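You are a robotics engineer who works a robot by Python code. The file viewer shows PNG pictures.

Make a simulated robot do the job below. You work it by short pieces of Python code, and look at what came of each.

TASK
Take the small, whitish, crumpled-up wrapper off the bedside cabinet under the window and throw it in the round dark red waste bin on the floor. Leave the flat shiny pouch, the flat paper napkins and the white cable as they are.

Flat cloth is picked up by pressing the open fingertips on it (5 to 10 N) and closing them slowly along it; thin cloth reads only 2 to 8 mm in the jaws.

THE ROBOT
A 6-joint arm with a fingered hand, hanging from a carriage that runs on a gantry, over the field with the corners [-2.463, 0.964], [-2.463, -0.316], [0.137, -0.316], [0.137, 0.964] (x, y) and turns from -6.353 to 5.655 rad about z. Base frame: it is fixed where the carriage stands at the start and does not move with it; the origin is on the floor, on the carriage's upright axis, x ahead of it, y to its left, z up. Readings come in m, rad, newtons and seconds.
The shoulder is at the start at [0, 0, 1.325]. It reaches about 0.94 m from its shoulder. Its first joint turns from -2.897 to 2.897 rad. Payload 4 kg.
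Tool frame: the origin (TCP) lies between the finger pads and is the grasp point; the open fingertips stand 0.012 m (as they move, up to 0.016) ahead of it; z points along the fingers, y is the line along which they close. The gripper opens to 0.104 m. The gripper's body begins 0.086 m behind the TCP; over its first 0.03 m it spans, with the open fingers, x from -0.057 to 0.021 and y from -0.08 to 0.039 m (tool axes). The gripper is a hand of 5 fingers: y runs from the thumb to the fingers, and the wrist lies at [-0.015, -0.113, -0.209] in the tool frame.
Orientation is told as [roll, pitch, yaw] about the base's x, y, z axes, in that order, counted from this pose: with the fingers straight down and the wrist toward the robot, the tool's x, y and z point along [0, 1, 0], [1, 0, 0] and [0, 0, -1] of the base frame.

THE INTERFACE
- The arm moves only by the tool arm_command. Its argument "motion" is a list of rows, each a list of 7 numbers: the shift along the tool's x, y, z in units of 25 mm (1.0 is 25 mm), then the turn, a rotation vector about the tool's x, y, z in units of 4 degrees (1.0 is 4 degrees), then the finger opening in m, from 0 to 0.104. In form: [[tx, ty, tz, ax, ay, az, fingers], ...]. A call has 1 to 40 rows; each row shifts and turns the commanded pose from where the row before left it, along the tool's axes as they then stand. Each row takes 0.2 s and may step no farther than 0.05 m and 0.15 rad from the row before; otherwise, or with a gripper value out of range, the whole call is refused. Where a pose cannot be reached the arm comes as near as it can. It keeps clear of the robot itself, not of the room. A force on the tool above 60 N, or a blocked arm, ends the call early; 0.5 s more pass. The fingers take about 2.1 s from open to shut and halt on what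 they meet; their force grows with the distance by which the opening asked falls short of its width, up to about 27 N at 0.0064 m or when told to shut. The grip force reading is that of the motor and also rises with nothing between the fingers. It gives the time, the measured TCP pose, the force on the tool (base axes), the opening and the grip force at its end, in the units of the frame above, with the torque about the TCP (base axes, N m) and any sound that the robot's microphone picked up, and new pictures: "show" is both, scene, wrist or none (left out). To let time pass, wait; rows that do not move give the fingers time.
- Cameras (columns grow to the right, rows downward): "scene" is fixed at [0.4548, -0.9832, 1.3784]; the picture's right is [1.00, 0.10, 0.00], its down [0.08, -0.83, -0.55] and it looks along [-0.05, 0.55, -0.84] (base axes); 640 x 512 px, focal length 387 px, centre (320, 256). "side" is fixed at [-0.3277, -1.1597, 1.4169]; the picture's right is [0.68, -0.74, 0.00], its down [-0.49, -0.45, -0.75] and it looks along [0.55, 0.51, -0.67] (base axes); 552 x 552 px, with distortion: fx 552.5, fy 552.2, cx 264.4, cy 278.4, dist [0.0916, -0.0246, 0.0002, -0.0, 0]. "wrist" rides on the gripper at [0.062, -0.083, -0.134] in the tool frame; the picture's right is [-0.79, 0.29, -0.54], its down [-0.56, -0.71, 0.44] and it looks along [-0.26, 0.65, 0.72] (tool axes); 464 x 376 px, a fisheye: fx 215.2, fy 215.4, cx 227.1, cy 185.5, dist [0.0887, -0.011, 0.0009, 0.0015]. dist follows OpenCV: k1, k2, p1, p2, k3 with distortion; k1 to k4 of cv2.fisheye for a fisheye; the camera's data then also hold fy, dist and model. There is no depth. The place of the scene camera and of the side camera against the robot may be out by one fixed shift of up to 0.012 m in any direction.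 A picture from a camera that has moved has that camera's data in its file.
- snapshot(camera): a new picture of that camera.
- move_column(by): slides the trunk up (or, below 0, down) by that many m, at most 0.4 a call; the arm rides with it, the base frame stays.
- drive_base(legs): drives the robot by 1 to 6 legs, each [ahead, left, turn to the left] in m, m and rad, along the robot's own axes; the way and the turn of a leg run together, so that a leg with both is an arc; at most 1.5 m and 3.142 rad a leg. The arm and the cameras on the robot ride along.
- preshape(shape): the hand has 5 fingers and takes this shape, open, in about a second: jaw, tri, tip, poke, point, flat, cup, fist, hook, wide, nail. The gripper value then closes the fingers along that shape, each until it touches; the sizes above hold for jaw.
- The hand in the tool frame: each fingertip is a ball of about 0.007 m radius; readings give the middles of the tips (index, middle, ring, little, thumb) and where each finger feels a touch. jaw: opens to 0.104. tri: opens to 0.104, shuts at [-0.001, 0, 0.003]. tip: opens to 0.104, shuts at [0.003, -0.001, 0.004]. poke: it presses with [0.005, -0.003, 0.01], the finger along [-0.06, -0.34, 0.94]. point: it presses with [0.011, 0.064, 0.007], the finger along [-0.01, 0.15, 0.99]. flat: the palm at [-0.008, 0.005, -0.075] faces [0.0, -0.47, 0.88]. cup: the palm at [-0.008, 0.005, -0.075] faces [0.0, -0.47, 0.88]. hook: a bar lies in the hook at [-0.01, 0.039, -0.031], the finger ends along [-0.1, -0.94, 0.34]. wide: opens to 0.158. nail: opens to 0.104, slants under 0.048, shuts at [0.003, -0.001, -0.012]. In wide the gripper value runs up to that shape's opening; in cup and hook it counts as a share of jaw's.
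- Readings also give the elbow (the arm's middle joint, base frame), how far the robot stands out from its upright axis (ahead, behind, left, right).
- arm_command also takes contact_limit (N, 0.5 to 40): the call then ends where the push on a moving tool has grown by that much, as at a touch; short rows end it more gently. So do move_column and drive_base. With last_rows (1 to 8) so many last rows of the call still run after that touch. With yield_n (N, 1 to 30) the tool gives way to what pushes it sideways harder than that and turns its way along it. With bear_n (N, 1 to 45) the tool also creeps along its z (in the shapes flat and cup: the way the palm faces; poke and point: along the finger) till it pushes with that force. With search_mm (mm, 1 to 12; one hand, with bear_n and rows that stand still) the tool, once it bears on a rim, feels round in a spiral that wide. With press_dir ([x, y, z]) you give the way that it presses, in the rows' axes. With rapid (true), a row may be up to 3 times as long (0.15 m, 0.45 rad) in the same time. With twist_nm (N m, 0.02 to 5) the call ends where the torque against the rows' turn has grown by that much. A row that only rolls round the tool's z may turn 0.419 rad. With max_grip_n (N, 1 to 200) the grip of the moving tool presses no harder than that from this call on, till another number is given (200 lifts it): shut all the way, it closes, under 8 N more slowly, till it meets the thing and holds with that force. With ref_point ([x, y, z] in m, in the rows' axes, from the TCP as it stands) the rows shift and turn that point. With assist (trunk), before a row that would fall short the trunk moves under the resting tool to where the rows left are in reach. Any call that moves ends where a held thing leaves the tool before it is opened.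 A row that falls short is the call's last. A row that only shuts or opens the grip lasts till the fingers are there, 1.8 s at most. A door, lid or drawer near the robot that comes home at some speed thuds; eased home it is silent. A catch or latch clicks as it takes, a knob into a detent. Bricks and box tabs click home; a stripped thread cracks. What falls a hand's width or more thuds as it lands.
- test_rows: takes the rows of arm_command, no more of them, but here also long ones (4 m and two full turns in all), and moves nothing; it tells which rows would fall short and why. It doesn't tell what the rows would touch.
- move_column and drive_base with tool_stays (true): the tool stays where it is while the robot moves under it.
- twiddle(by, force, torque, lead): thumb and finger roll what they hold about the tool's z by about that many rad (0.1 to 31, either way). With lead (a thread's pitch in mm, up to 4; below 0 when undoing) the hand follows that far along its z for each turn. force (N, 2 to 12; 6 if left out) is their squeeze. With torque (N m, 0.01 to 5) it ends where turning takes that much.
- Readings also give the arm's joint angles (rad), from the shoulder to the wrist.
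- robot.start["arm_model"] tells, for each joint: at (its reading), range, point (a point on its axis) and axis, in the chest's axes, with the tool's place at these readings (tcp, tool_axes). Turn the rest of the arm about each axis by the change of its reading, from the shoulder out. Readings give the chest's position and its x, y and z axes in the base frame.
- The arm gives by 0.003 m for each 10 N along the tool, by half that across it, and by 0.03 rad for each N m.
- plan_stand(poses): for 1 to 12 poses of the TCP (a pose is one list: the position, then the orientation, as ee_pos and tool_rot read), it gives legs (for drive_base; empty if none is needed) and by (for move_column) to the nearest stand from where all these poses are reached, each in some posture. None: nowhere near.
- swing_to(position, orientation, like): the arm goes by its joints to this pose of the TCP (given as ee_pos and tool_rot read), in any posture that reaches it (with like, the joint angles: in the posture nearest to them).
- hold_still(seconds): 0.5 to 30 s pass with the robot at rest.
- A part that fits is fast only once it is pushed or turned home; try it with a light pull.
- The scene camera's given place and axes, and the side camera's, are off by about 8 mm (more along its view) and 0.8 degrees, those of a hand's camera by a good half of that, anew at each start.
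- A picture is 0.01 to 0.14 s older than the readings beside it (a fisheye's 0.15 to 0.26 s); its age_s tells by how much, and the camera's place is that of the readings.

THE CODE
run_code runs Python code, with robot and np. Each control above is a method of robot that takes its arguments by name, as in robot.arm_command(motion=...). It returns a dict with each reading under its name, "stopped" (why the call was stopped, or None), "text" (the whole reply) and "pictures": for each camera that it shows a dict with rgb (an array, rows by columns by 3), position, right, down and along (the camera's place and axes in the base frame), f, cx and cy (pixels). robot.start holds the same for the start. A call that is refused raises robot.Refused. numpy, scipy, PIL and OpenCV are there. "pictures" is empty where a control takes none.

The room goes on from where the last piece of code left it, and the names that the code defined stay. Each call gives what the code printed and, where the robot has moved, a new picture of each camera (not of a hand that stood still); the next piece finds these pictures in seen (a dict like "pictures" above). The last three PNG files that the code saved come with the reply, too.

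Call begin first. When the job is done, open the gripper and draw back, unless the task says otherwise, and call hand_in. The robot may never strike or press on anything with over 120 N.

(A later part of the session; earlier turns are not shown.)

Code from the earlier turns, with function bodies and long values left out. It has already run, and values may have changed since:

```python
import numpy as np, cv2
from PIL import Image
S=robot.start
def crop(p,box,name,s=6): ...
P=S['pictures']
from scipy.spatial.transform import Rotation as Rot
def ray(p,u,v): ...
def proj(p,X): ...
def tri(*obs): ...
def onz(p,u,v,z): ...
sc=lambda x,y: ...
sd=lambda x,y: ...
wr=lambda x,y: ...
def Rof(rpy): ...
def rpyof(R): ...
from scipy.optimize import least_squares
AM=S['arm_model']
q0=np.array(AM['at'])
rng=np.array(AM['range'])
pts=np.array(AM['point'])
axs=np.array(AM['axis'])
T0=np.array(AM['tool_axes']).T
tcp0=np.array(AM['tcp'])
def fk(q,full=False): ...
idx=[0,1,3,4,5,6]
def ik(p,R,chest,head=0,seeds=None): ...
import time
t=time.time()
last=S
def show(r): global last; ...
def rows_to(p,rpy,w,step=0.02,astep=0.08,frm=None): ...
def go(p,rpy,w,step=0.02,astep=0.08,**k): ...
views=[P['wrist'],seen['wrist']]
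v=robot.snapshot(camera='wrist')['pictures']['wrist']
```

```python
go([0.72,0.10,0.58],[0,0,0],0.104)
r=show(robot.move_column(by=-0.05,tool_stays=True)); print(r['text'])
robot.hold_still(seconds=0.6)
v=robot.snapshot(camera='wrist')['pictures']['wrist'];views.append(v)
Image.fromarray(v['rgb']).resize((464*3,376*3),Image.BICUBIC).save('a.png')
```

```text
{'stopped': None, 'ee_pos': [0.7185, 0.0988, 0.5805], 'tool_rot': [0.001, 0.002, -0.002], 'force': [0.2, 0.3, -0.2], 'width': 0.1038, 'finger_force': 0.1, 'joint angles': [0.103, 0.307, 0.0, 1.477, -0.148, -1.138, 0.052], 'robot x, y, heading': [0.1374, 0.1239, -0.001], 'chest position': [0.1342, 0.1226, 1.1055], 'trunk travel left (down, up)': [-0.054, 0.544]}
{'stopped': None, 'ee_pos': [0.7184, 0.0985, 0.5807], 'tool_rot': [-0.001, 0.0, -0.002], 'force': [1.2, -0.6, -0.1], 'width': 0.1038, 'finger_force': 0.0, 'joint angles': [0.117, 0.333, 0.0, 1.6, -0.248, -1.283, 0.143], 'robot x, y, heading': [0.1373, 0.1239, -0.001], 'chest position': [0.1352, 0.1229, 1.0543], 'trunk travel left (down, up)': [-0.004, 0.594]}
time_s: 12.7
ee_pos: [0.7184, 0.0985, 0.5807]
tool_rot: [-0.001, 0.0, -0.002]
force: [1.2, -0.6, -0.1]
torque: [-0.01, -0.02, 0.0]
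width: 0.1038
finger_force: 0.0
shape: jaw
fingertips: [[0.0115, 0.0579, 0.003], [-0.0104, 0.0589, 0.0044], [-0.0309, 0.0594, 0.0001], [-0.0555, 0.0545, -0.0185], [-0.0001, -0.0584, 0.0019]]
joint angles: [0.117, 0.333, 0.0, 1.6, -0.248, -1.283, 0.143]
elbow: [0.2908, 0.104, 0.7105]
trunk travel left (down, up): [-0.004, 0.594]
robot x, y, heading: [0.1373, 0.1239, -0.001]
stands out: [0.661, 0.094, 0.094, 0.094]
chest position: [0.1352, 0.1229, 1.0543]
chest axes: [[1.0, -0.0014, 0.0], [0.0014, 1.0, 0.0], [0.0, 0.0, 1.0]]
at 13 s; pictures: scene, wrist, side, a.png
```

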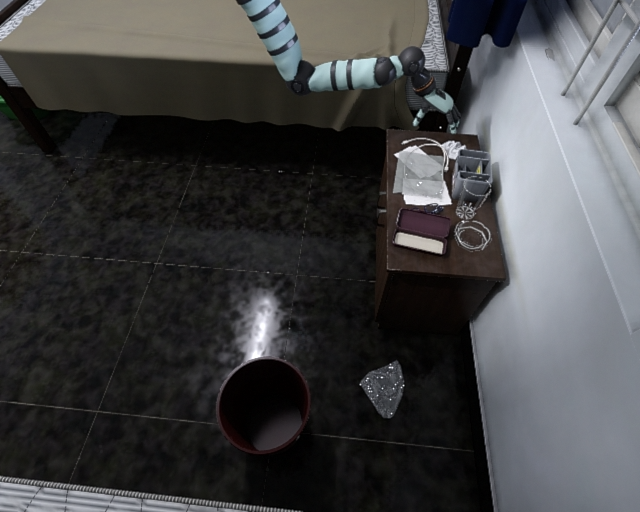

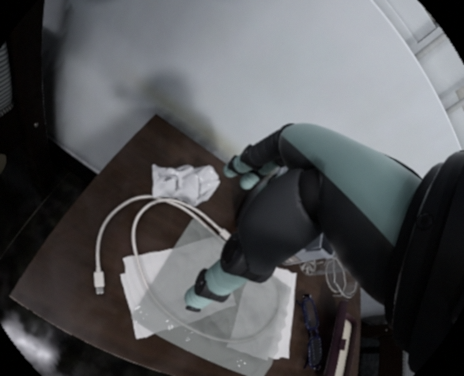

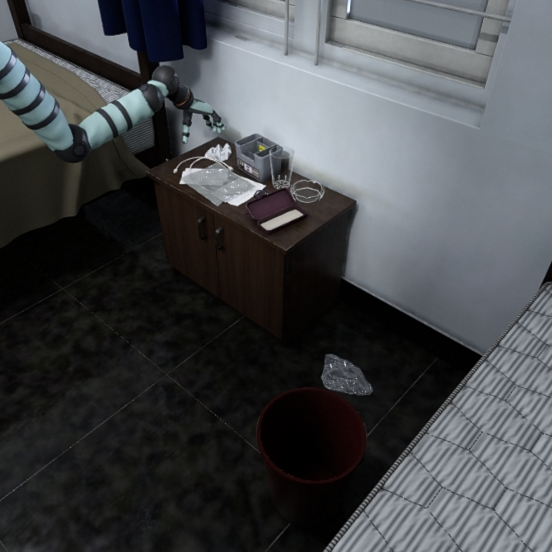

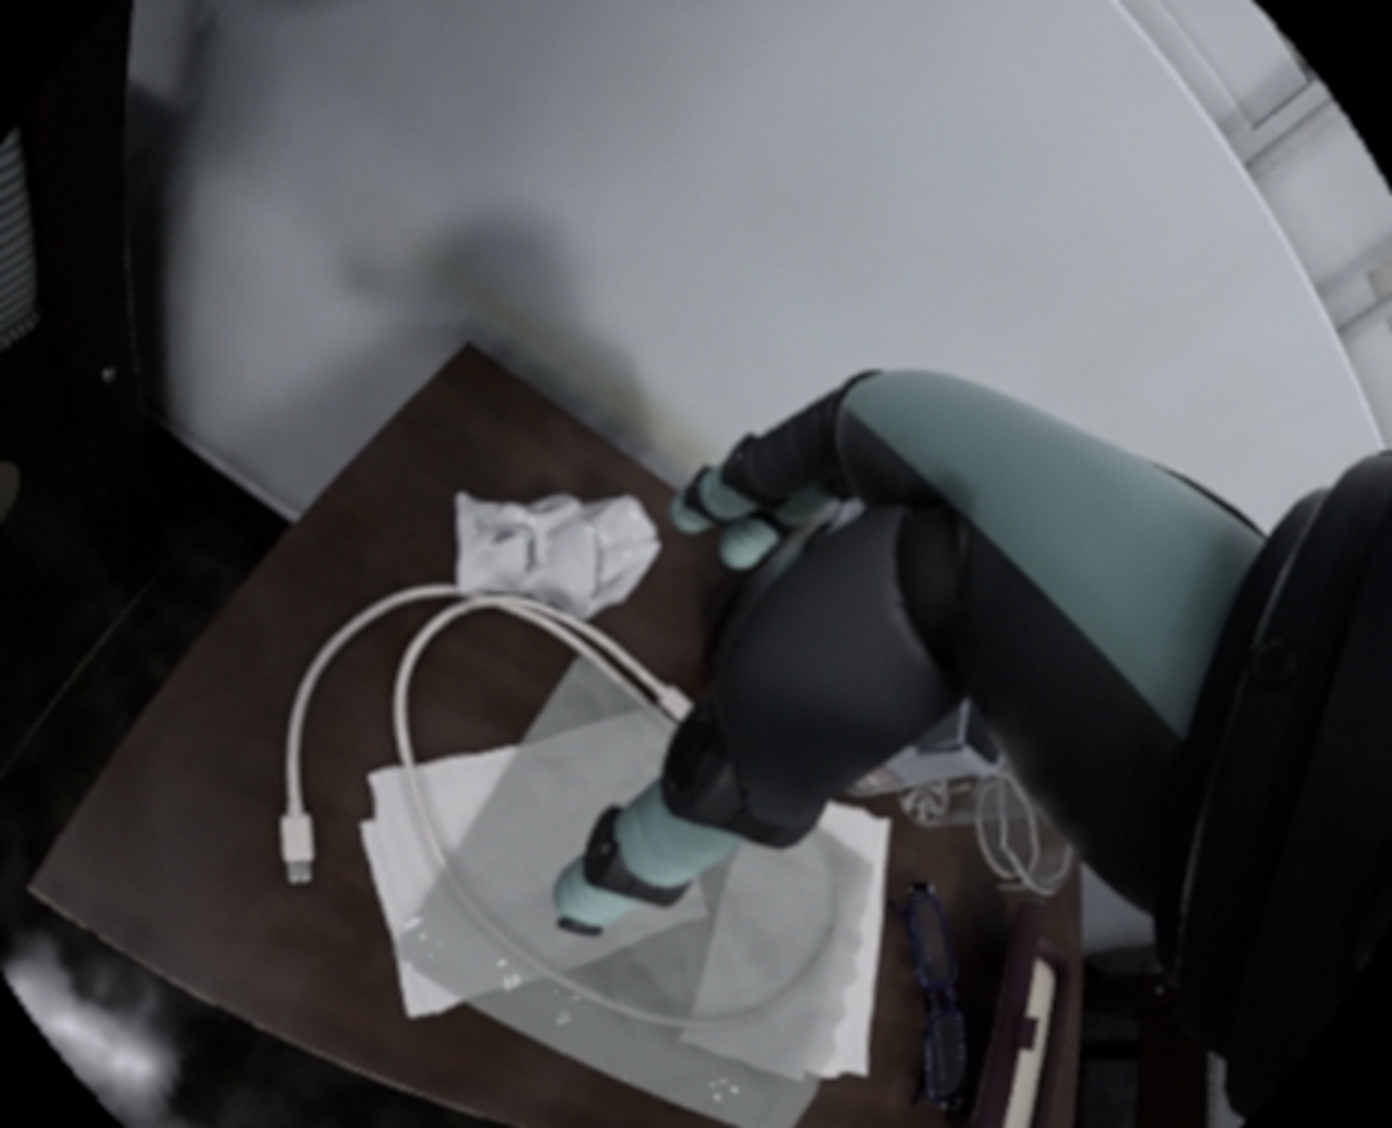

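```python
def snap(name=None,s=3):
    robot.hold_still(seconds=0.6)
    v=robot.snapshot(camera='wrist')['pictures']['wrist'];views.append(v)
    if name: Image.fromarray(v['rgb']).resize((464*s,376*s),Image.BICUBIC).save(name)
    print('view',len(views)-1)
    return v
go([0.80,0.09,0.595],[0,0,0],0.104); snap('a.png')
go([0.76,0.14,0.54],[0,0,0],0.104); snap('b.png')
```

```text
{'stopped': None, 'ee_pos': [0.8002, 0.0923, 0.5945], 'tool_rot': [0.001, 0.002, -0.002], 'force': [0.1, 1.1, -0.9], 'width': 0.1038, 'finger_force': 0.1, 'joint angles': [0.103, 0.565, 0.0, 1.267, -0.168, -1.185, 0.072], 'robot x, y, heading': [0.1374, 0.1239, -0.001], 'chest position': [0.1352, 0.1229, 1.0544], 'trunk travel left (down, up)': [-0.004, 0.594]}
view 4
{'stopped': None, 'ee_pos': [0.7591, 0.1392, 0.5394], 'tool_rot': [-0.001, -0.001, 0.006], 'force': [1.4, -0.3, 0.5], 'width': 0.1038, 'finger_force': 0.1, 'joint angles': [-0.003, 0.414, 0.0, 1.344, -0.007, -1.112, 0.002], 'robot x, y, heading': [0.1373, 0.1239, -0.001], 'chest position': [0.1354, 0.1228, 1.0544], 'trunk travel left (down, up)': [-0.004, 0.594]}
view 5
at 17 s; pictures: scene, wrist, side, a.png, b.png
```

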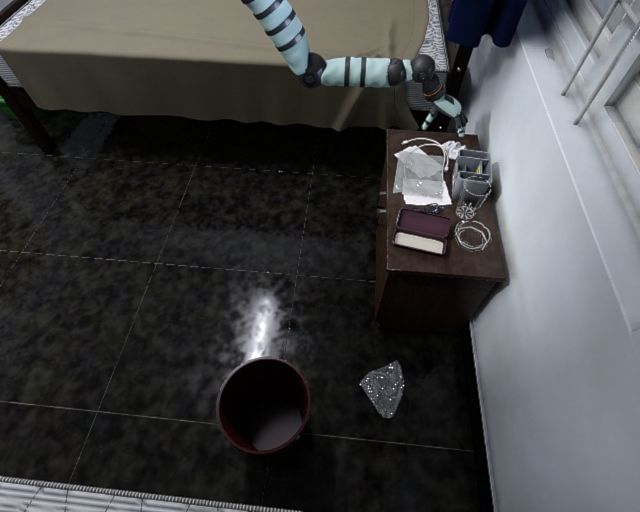

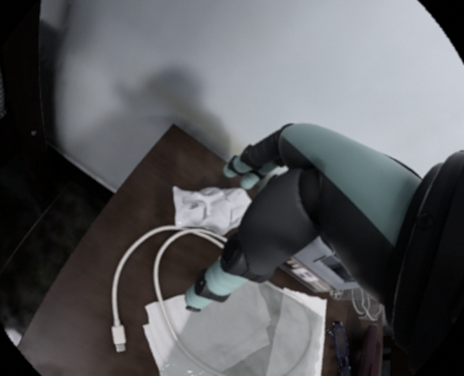

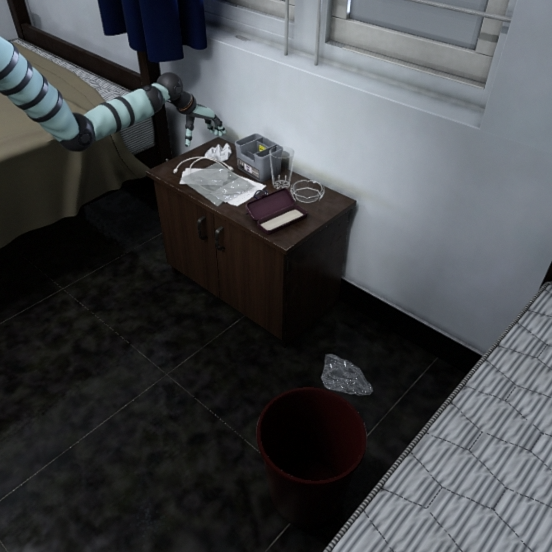

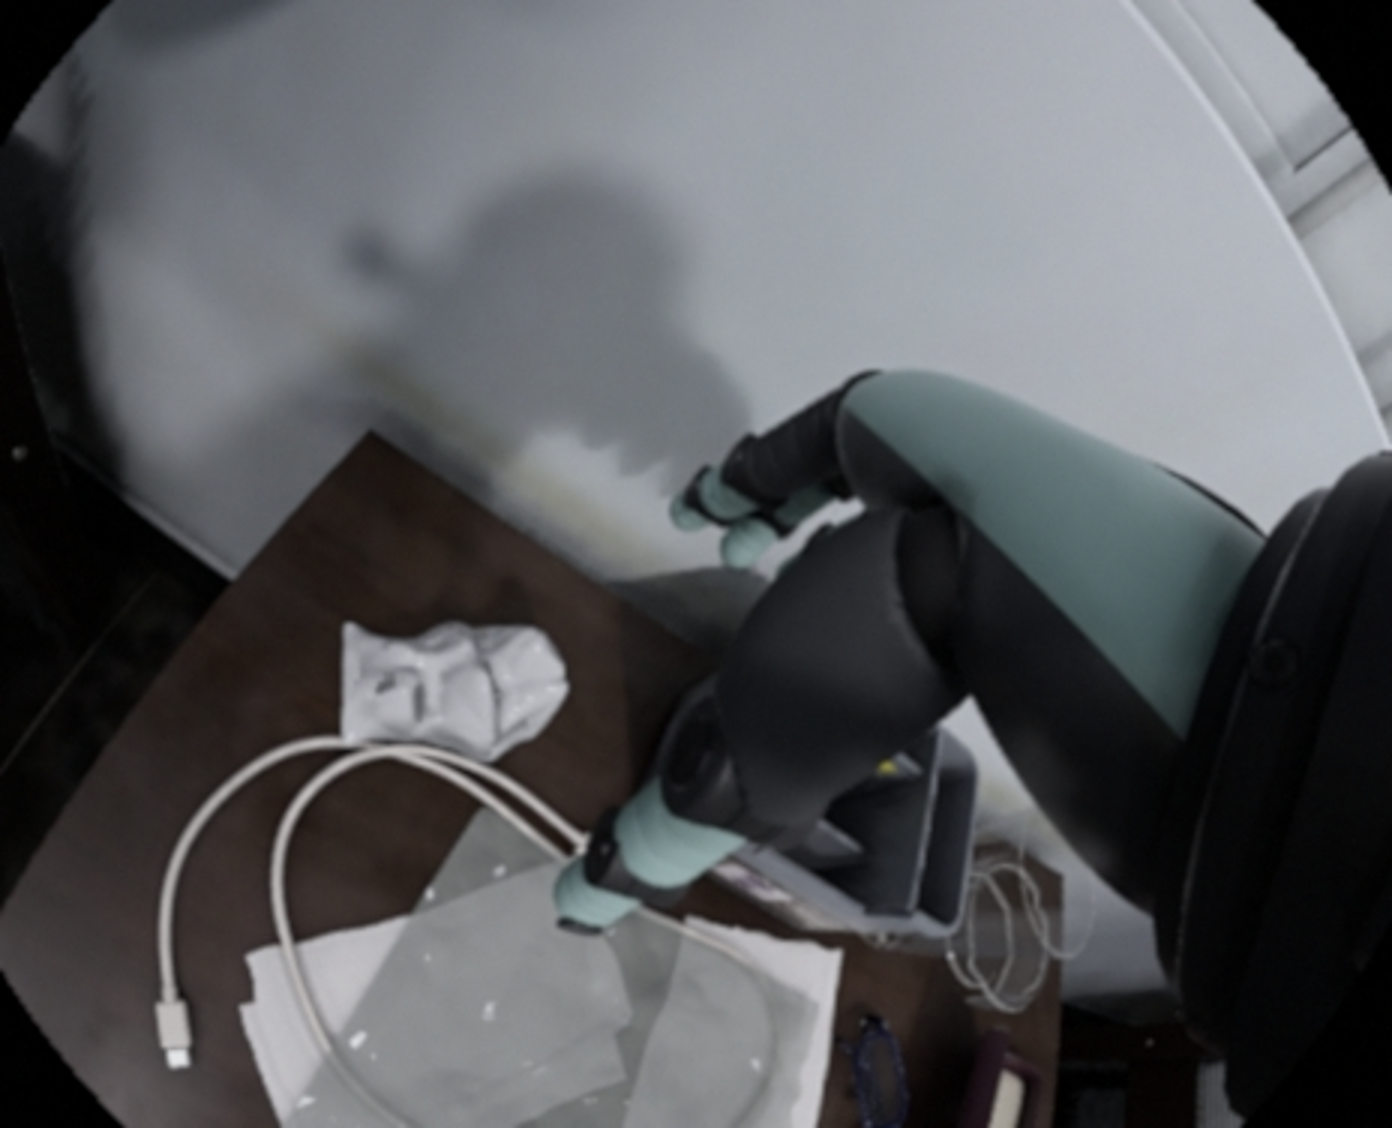

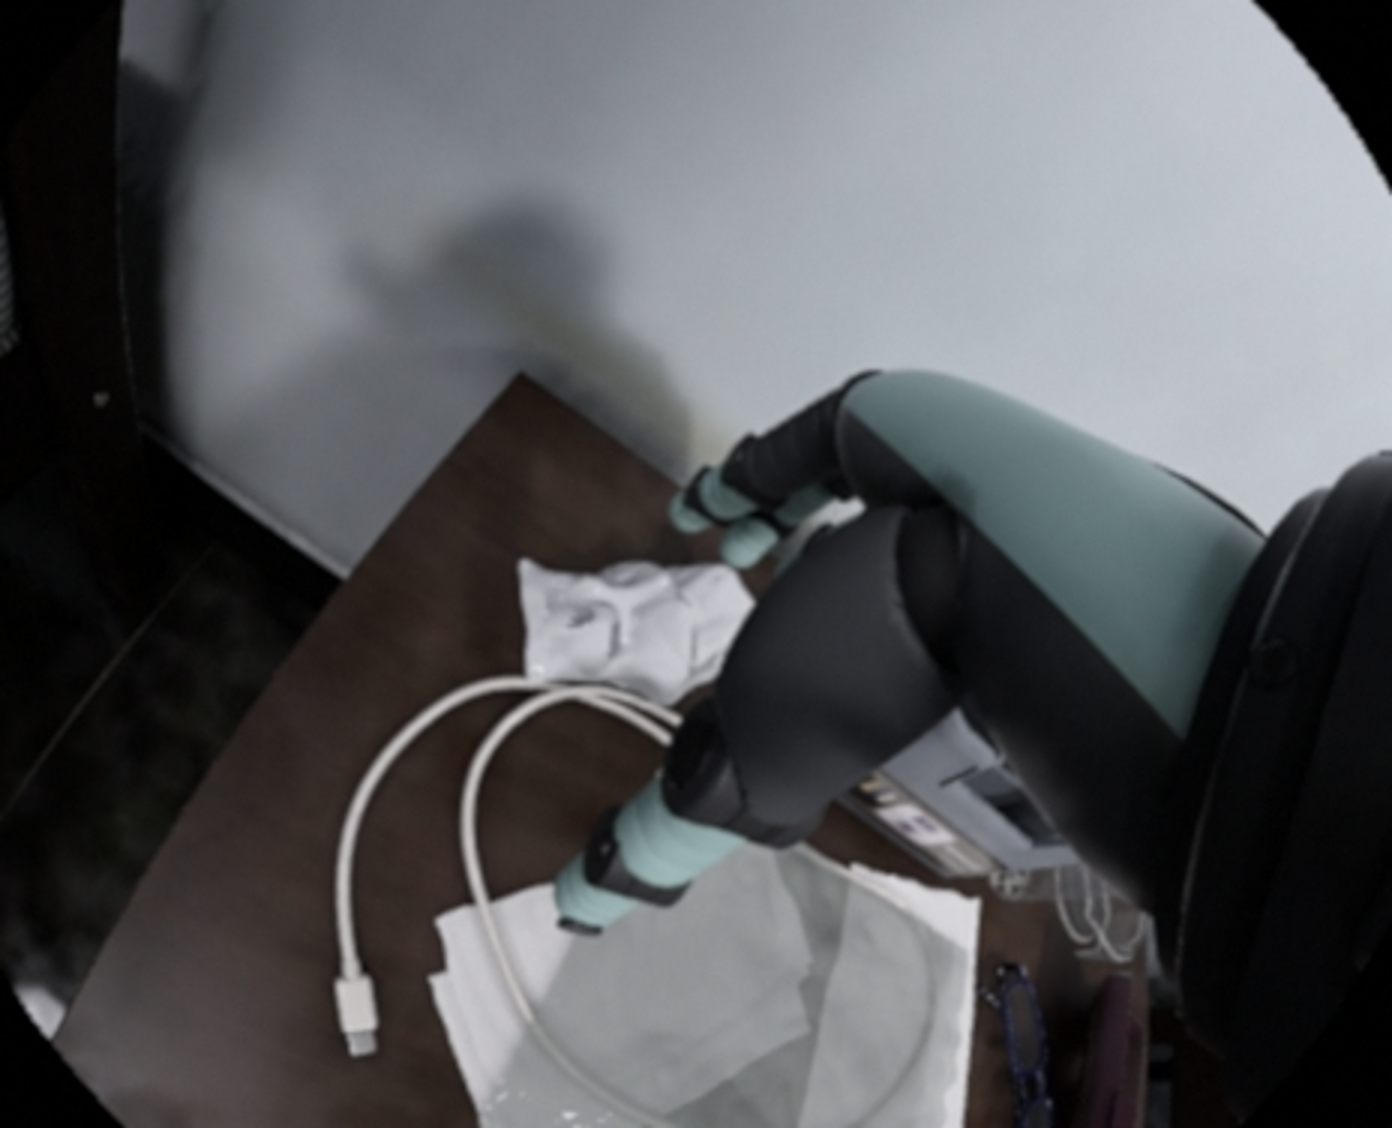

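```python
W=lambda i,x,y:(views[i],x/3-.5,y/3-.5)
print('back corner',tri(W(2,487,319),W(3,469,342),W(4,372,429),W(5,522,371),wr(412,90)))
print('front corner',tri(W(2,158,678),W(3,28,888),wr(50,287)))
print('plug',tri(W(2,359,648),W(3,297,835),W(4,173,1023),W(5,356,1002)))
print('napkin corner',tri(W(2,412,609),W(3,369,775),W(4,246,957),W(5,436,917)))
print('wr corner',tri(W(2,479,424),W(3,459,493),W(4,346,623),W(5,521,559)))
print('wr right',tri(W(2,631,463),W(3,660,546),W(4,569,684)))
print('wr bottom',tri(W(2,578,517),W(3,586,618),W(4,487,762),W(5,668,704)))
print('wr dark spot',tri(W(2,508,453),W(3,500,543),W(4,386,684),W(5,582,618)))
print('wr ridge',tri(W(2,534,447),W(3,531,532),W(4,421,674),W(5,617,607)))
print('wr ridge2',tri(W(2,580,441),W(3,590,525),W(4,484,660)))
print('wr top',tri(W(2,610,426),W(3,630,496),W(4,533,627)))
print('cable cross',tri(W(3,520,603),W(4,410,753),W(5,590,693),W(2,520,500)))
def ortho(p,z,x0=0.70,x1=0.94,y0=0.0,y1=0.24,n=720):
    xs=np.linspace(x0,x1,n);ys=np.linspace(y1,y0,n)
    X,Y=np.meshgrid(xs,ys);uv=proj(p,np.c_[X.ravel(),Y.ravel(),np.full(n*n,z)]).astype('float32').reshape(n,n,2)
    im=cv2.remap(p['rgb'],uv[...,0],uv[...,1],cv2.INTER_CUBIC)
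    im=np.ascontiguousarray(im)
    for x in np.arange(np.ceil(x0/.02)*.02,x1,.02):
        u=int((x-x0)/(x1-x0)*(n-1));cv2.line(im,(u,0),(u,n),(0,120,0),1);cv2.putText(im,'%.2f'%x,(u+2,12),0,.4,(255,255,0))
    for y in np.arange(np.ceil(y0/.02)*.02,y1,.02):
        v=int((y1-y)/(y1-y0)*(n-1));cv2.line(im,(0,v),(n,v),(0,120,0),1);cv2.putText(im,'%.2f'%y,(2,v-2),0,.4,(255,255,0))
    return im
Image.fromarray(np.hstack([ortho(views[4],0.465),ortho(views[3],0.465)])).save('a.png')
```

```text
back corner (array([0.9203, 0.238 , 0.4421]), [0.0007, 0.0009, 0.0008, 0.0032, 0.0044])
front corner (array([0.586 , 0.2361, 0.4444]), [0.0006, 0.001, 0.0016])
plug (array([0.6546, 0.1627, 0.4501]), [0.0019, 0.0001, 0.0007, 0.0024])
napkin corner (array([0.6887, 0.1511, 0.4502]), [0.002, 0.0008, 0.0009, 0.0025])
wr corner (array([0.8221, 0.1858, 0.4514]), [0.002, 0.0004, 0.0004, 0.0018])
wr right (array([0.8381, 0.0924, 0.4859]), [0.0004, 0.0005, 0.0002])
wr bottom (array([0.8026, 0.1016, 0.4526]), [0.0012, 0.0007, 0.0012, 0.0014])
wr dark spot (array([0.8024, 0.1567, 0.4682]), [0.0036, 0.0023, 0.0007, 0.0036])
wr ridge (array([0.8118, 0.1472, 0.475 ]), [0.002, 0.0016, 0.0006, 0.0026])
wr ridge2 (array([0.8274, 0.1274, 0.484 ]), [0.001, 0.0019, 0.0011])
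wr top (array([0.8499, 0.1175, 0.49  ]), [0.0002, 0.0004, 0.0005])
cable cross (array([0.7881, 0.1346, 0.4533]), [0.002, 0.0013, 0.0009, 0.0028])
at 17 s; pictures: a.png
```

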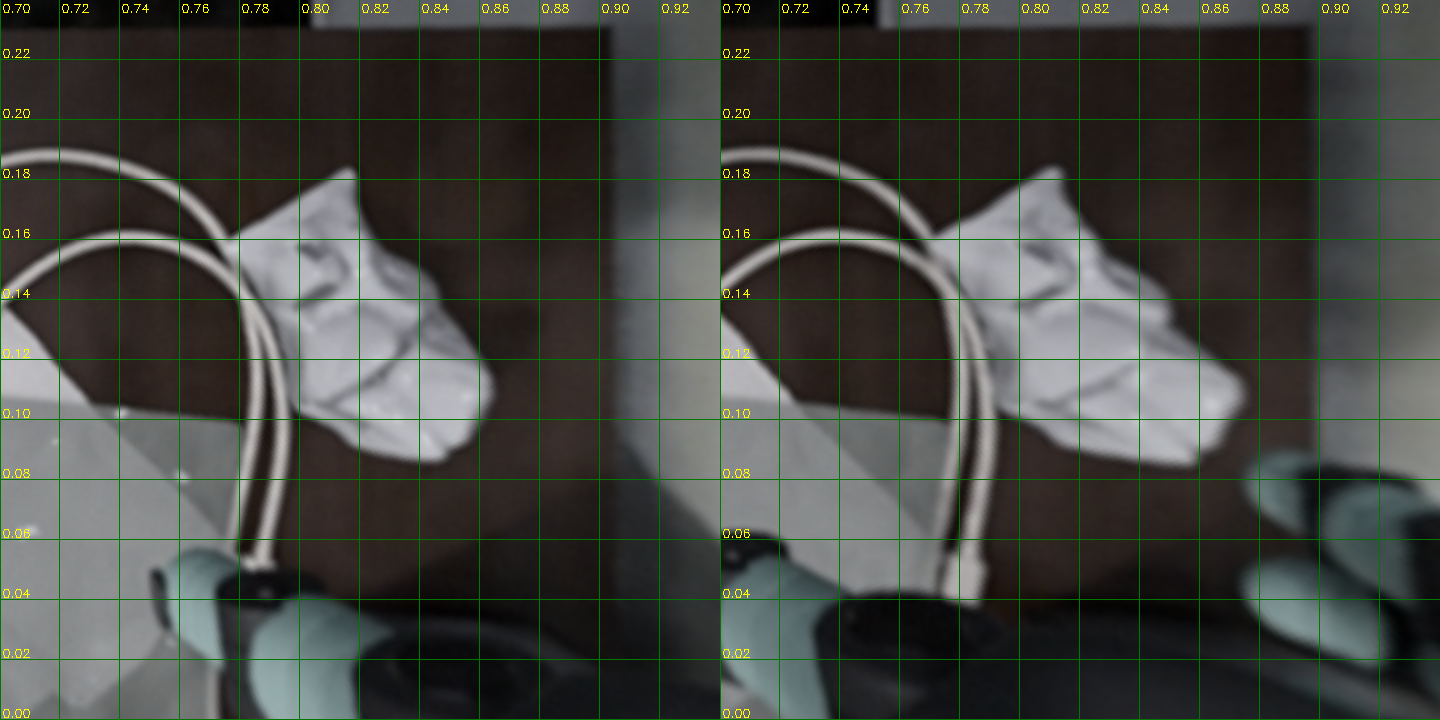

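```python
def tips(r=None):
    r=r or last
    return np.array(r['ee_pos'])+np.array(r['fingertips'])@Rof(r['tool_rot']).T
print((proj(views[5],tips())+.5)*3)
print('curtain',[onz(P['scene'],u,v,0.772) for u,v in ((505,46),(472,46),(448,40))],[onz(P['side'],u,v,0.772) for u,v in ((203,48),(180,58),(152,61),(132,50))])
print(robot.test_rows(motion=rows_to([0.74,0.18,0.52],[0,0,-0.5],0.104))['text'])
go([0.74,0.18,0.52],[0,0,-0.5],0.104); snap('a.png')
```

```text
[[698.74225855 517.83284787]
 [750.07712279 556.96389936]
 [805.40729326 585.1166801 ]
 [896.82847042 614.54981999]
 [593.79618433 909.40427931]]
curtain [array([0.8807, 0.1981, 0.772 ]), array([0.7847, 0.1886, 0.772 ]), array([0.7177, 0.2153, 0.772 ])] [array([0.8893, 0.2268, 0.772 ]), array([0.7828, 0.216 , 0.772 ]), array([0.7076, 0.2586, 0.772 ]), array([0.7213, 0.374 , 0.772 ])]
every row is in reach
fingertips at the last pose, as now bent (base frame): [[0.798, 0.162, 0.517], [0.788, 0.143, 0.516], [0.778, 0.125, 0.52], [0.763, 0.105, 0.538], [0.69, 0.208, 0.518]]
{'stopped': None, 'ee_pos': [0.7397, 0.18, 0.5192], 'tool_rot': [0.001, 0.0, -0.495], 'force': [0.5, 0.0, 0.0], 'width': 0.1038, 'finger_force': 0.0, 'joint angles': [-0.314, 0.487, 0.0, 1.176, 0.904, -0.986, -0.119], 'robot x, y, heading': [0.1373, 0.1239, -0.001], 'chest position': [0.1353, 0.1228, 1.0544], 'trunk travel left (down, up)': [-0.004, 0.594]}
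view 6
at 20 s; pictures: scene, wrist, side, a.png
```

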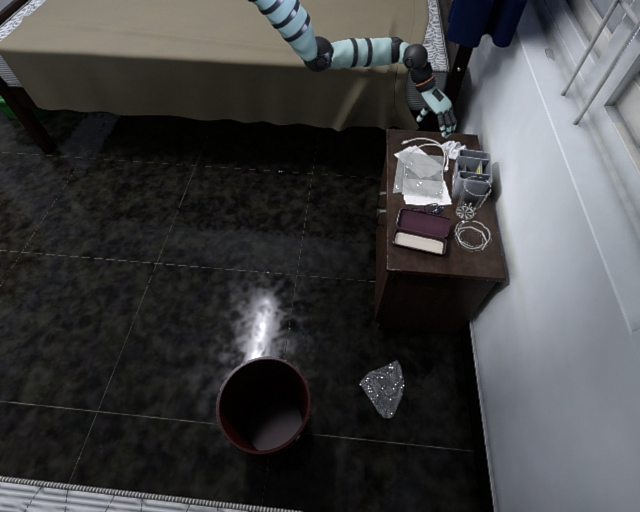

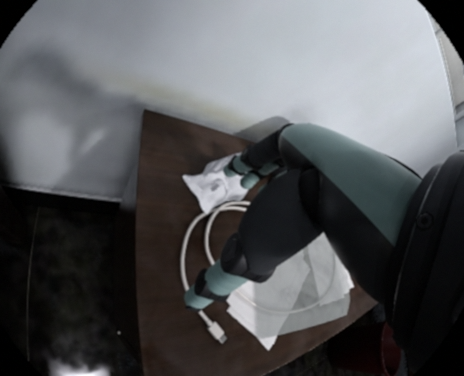

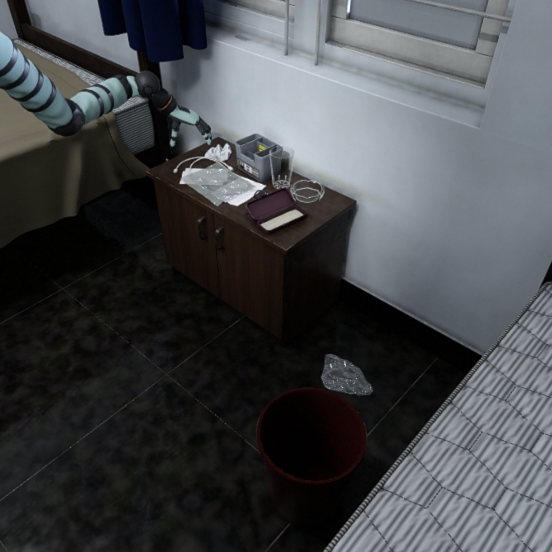

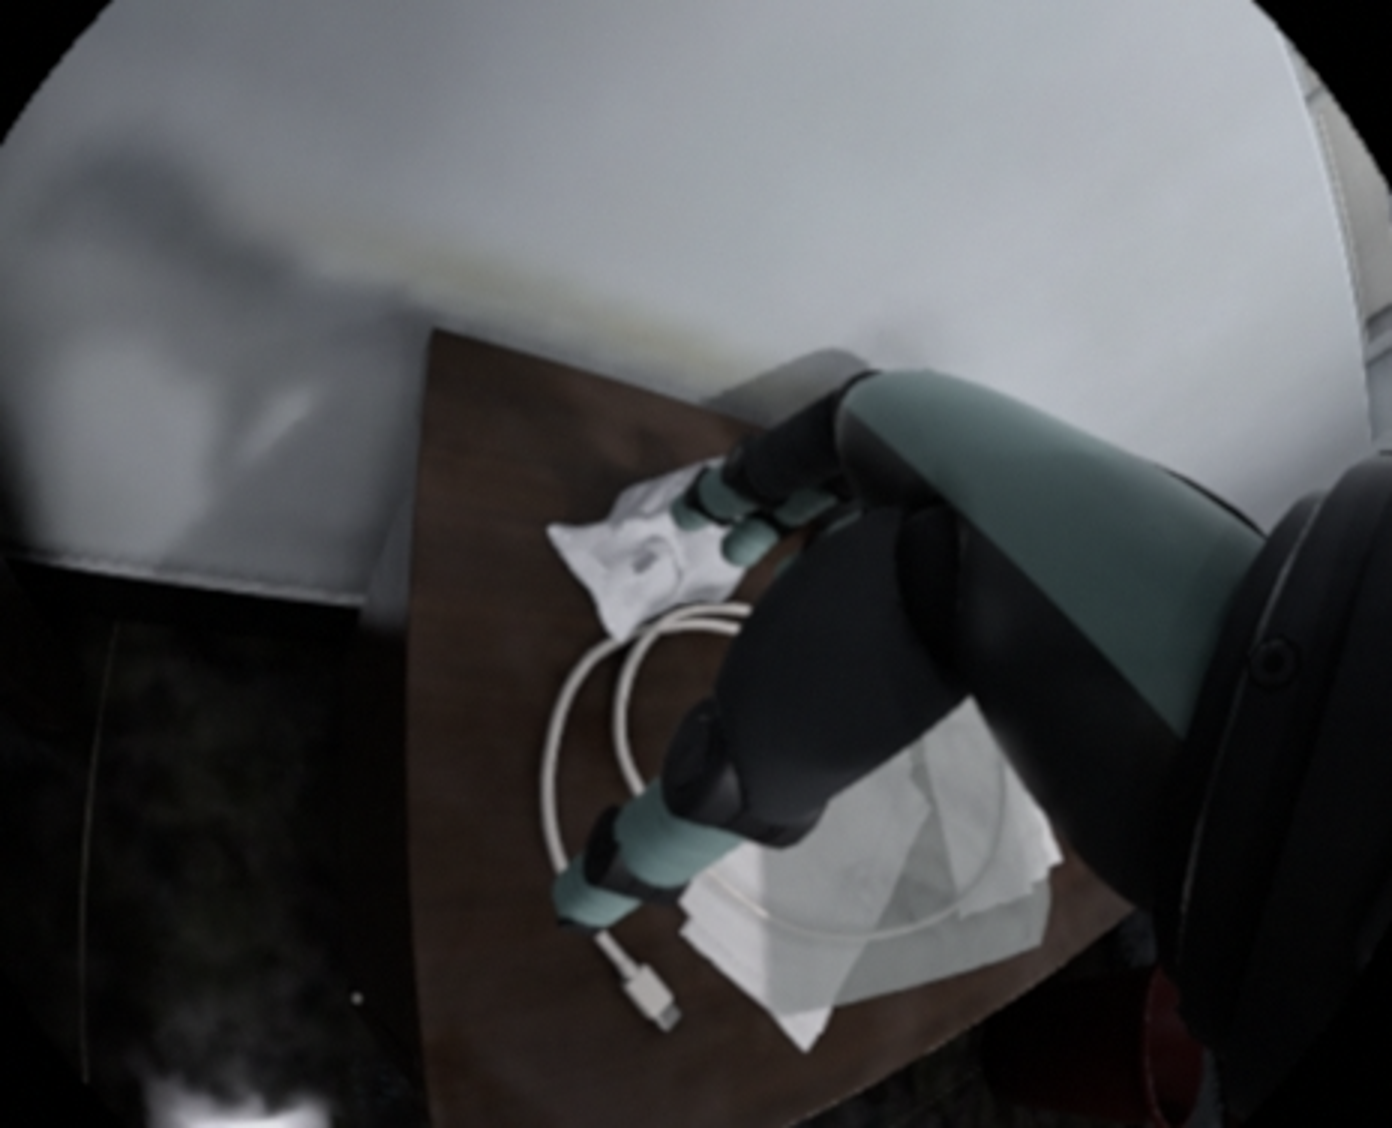

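```python
go([0.74,0.11,0.55],[0,0,0],0.104)
show(robot.drive_base(legs=[[0,-0.07,0]],tool_stays=True))
show(robot.preshape(shape='tri'));print(last['fingertips'])
go([0.73,0.08,0.545],[0,0,0.45],0.104); snap('a.png')
for cy in (0.0,0.03,0.055,0.08):
    print(cy,ik([0.822,0.13,0.462],Rof([0,0,0.45]),np.array([0.135,cy,1.0544])))
print(robot.test_rows(motion=rows_to([0.822,0.13,0.46],[0,0,0.45],0.104))['text'])
```

```text
{'stopped': None, 'ee_pos': [0.7406, 0.1103, 0.5517], 'tool_rot': [-0.002, 0.0, -0.006], 'force': [0.4, 0.0, 0.4], 'width': 0.1038, 'finger_force': 0.0, 'joint angles': [0.07, 0.37, 0.0, 1.45, -0.101, -1.173, 0.038], 'robot x, y, heading': [0.1374, 0.1239, -0.001], 'chest position': [0.1352, 0.1231, 1.0544], 'trunk travel left (down, up)': [-0.004, 0.594]}
{'stopped': None, 'ee_pos': [0.7405, 0.1083, 0.5504], 'tool_rot': [-0.001, -0.002, -0.007], 'force': [-0.5, -0.1, 0.3], 'width': 0.1038, 'finger_force': 0.0, 'joint angles': [-0.117, 0.375, 0.0, 1.443, 0.188, -1.169, -0.077], 'robot x, y, heading': [0.1331, 0.0497, -0.002], 'chest position': [0.1332, 0.0523, 1.0545], 'trunk travel left (down, up)': [-0.004, 0.594]}
{'stopped': None, 'ee_pos': [0.7405, 0.1082, 0.5504], 'tool_rot': [-0.001, -0.003, -0.007], 'force': [0.8, -0.3, -1.0], 'width': 0.1039, 'finger_force': 0.1, 'joint angles': [-0.117, 0.375, 0.0, 1.443, 0.188, -1.169, -0.079], 'robot x, y, heading': [0.1331, 0.0496, -0.002], 'chest position': [0.1333, 0.0523, 1.0545], 'trunk travel left (down, up)': [-0.004, 0.594]}
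[[0.0115, 0.0579, 0.003], [-0.0104, 0.0589, 0.0044], [-0.0267, -0.0073, -0.0518], [-0.0423, -0.0112, -0.0563], [-0.0001, -0.0584, 0.0019]]
{'stopped': None, 'ee_pos': [0.7299, 0.08, 0.5459], 'tool_rot': [-0.001, -0.001, 0.447], 'force': [0.7, 0.4, 0.6], 'width': 0.1039, 'finger_force': 0.0, 'joint angles': [0.18, 0.454, 0.0, 1.316, -0.838, -1.075, 0.246], 'robot x, y, heading': [0.1331, 0.0496, -0.002], 'chest position': [0.1334, 0.0523, 1.0545], 'trunk travel left (down, up)': [-0.004, 0.594]}
view 7
0.0 (np.float64(0.004859336873270968), array([-0.08479991,  0.89873079,  0.        ,  0.2089329 , -0.23593072,
       -0.4704732 , -0.18583066]))
0.03 (np.float64(0.003542381841144536), array([-0.02890642,  0.89866529,  0.        ,  0.20678064, -0.27459202,
       -0.47801518, -0.21300573]))
0.055 (np.float64(0.00329930485580482), array([ 0.01723024,  0.89898275,  0.        ,  0.20483691, -0.30498164,
       -0.48317797, -0.23609296]))
0.08 (np.float64(0.0038028038042449306), array([ 0.06264959,  0.89963205,  0.        ,  0.20286083, -0.33317649,
       -0.48745572, -0.25959778]))
would fall short: row 7 (row 7: the arm is stretched; short by 0.009 m and 0.0 rad; no clear posture reaches the last pose from here; with assist the robot looks for a place from which the rows are in reach)
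fingertips at the last pose, as now bent (base frame): [[0.869, 0.166, 0.457], [0.879, 0.147, 0.456], [0.827, 0.104, 0.515], [0.832, 0.088, 0.522], [0.768, 0.104, 0.458]]
at 28 s; pictures: scene, wrist, side, a.png
```

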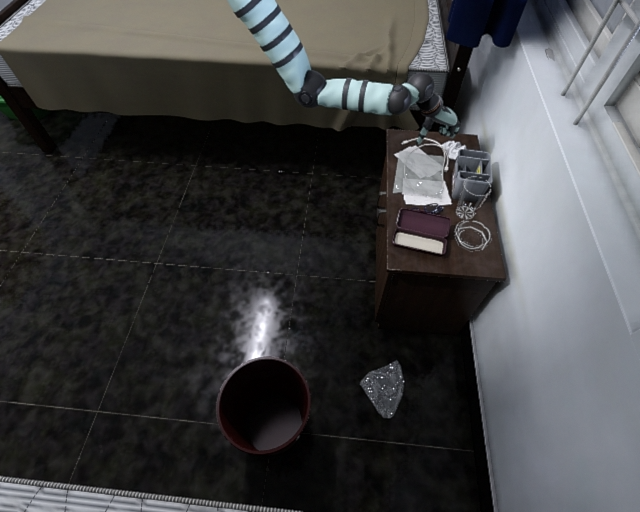

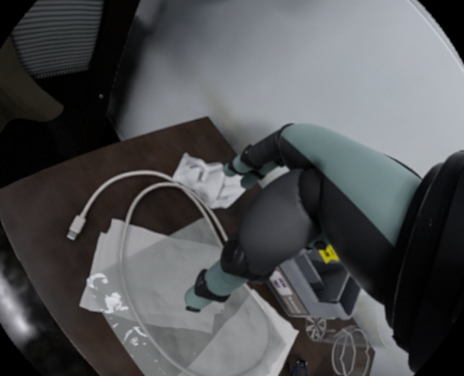

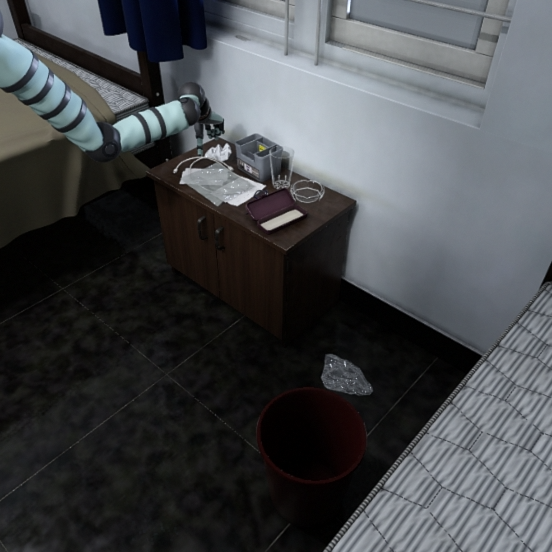

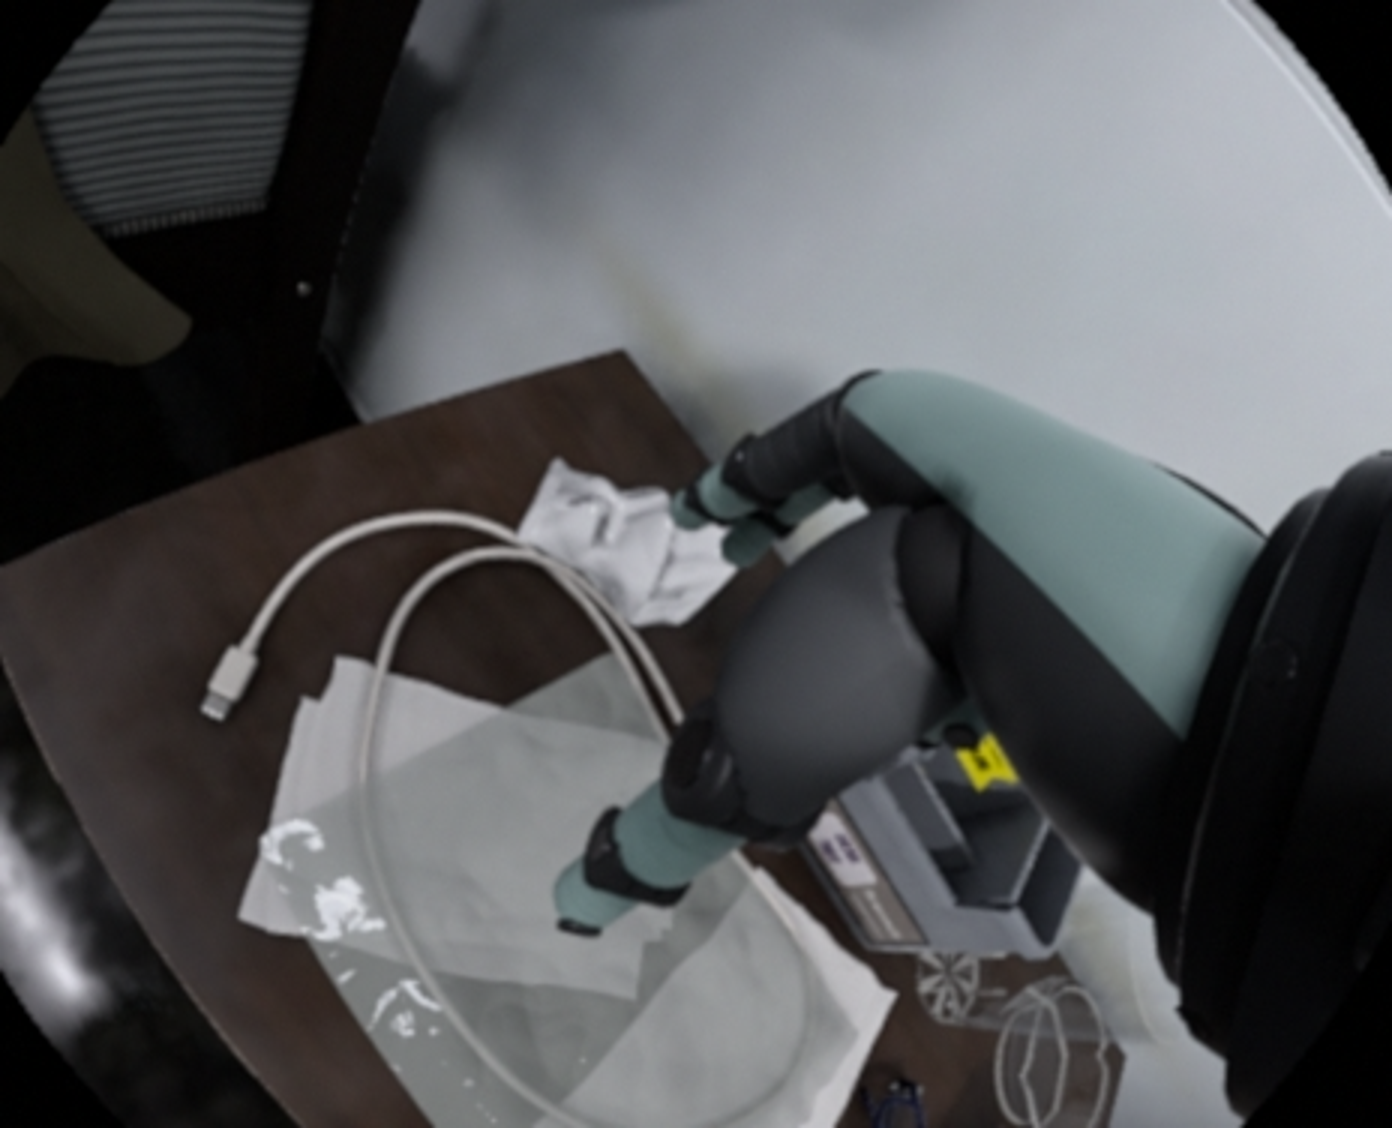

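```python
F={
'back':{2:(487,319),3:(469,342),4:(372,429),5:(522,371),6:(433,327),7:(625,349)},
'front':{2:(158,678),3:(28,888)},
'plug':{2:(359,648),3:(297,835),4:(173,1023),5:(356,1002),6:(648,990),7:(233,672)},
'nap':{2:(412,609),3:(369,775),4:(246,957),5:(436,917),7:(337,657)},
'nap2':{2:(433,786),3:(411,1017),6:(806,1052),7:(239,916)},
'nap3':{3:(889,820),4:(841,951),5:(980,900),7:(896,994)},
'bolt':{2:(184,344),3:(108,375),4:(19,453),5:(101,399),7:(304,289)},
'wc':{2:(479,424),3:(459,493),4:(346,623),5:(521,559),6:(548,526),7:(557,459)},
'spot':{2:(508,453),3:(500,543),4:(386,684),5:(582,618),6:(645,560),7:(585,500)},
'wb':{2:(578,517),3:(586,618),4:(487,762),5:(668,704),7:(632,624)},
}
def adj(p,c):
    M=np.array([p['right'],p['down'],p['along']]).T
    q=dict(p);q['position']=p['position']+M@c[:3];M2=M@Rot.from_rotvec(c[3:6]).as_matrix()
    q['right'],q['down'],q['along']=M2.T;return q
names=list(F)
X0=np.array([tri(*[W(i,*uv) for i,uv in F[n].items()])[0] for n in names])
tp=tips()[[0,1,4]];tuv=np.array([[691,511],[746,544],[583,901]])/3-.5
def res(x):
    c=x[:6];X=x[6:].reshape(-1,3);out=[]
    vs={i:adj(views[i],c) for i in range(2,8)}
    for n,Xn in zip(names,X):
        for i,uv in F[n].items(): out+=list(proj(vs[i],Xn)[0]-(np.array(uv)/3-.5))
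    out+=list(((proj(vs[7],tp)-tuv)/1.5).ravel())
    out+=list(c[:3]/0.003)+list(c[3:]/0.006)
    return np.array(out)
r=least_squares(res,np.r_[np.zeros(6),X0.ravel()]);C=r.x[:6]
print(C.round(4),np.sqrt(np.mean(r.fun**2)),np.sqrt(np.mean(res(np.r_[np.zeros(6),X0.ravel()])**2)))
for n,x in zip(names,r.x[6:].reshape(-1,3)):print(n,x.round(4))
V=[adj(v,C) for v in views]
W2=lambda i,x,y:(V[i],x/3-.5,y/3-.5)
print('wr right',tri(W2(2,631,463),W2(3,660,546),W2(4,569,684)))
print('wr ridge',tri(W2(2,534,447),W2(3,531,532),W2(4,421,674),W2(5,617,607),W2(7,608,508)))
print('wr ridge2',tri(W2(2,580,441),W2(3,590,525),W2(4,484,660),W2(7,676,528)))
print('wr top',tri(W2(2,610,426),W2(3,630,496),W2(4,533,627)))
print('wr left',tri(W2(2,479,487),W2(3,458,587),W2(4,342,737),W2(5,529,678),W2(6,620,641),W2(7,518,536)))
ims=[]
for z in (0.452,0.465,0.48):
    ims.append(np.hstack([ortho(V[i],z,0.76,0.89,0.07,0.20,390) for i in (3,4,5,7)]))
Image.fromarray(np.vstack(ims)).save('a.png')
```

```text
[ 0.0031  0.0036 -0.0009 -0.0002  0.0069  0.01  ] 0.7351271757037098 1.339301551125812
back [0.9194 0.2307 0.4478]
front [0.587  0.2312 0.4469]
plug [0.6541 0.159  0.4537]
nap [0.6878 0.147  0.4524]
nap2 [0.6131 0.0937 0.4504]
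nap3 [ 0.7906 -0.1234  0.4536]
bolt [0.8402 0.4529 0.3029]
wc [0.8219 0.1802 0.4536]
spot [0.8011 0.151  0.4735]
wb [0.8013 0.0966 0.4536]
wr right (array([0.8364, 0.0865, 0.4884]), [0.0007, 0.0005, 0.0011])
wr ridge (array([0.8103, 0.1419, 0.477 ]), [0.0004, 0.0014, 0.0008, 0.0023, 0.002])
wr ridge2 (array([0.8283, 0.1208, 0.4833]), [0.0023, 0.0016, 0.0023, 0.0016])
wr top (array([0.8481, 0.1116, 0.493 ]), [0.0013, 0.0005, 0.0015])
wr left (array([0.7771, 0.1552, 0.4561]), [0.0007, 0.0006, 0.0011, 0.0015, 0.0009, 0.0006])
at 28 s; pictures: a.png
```

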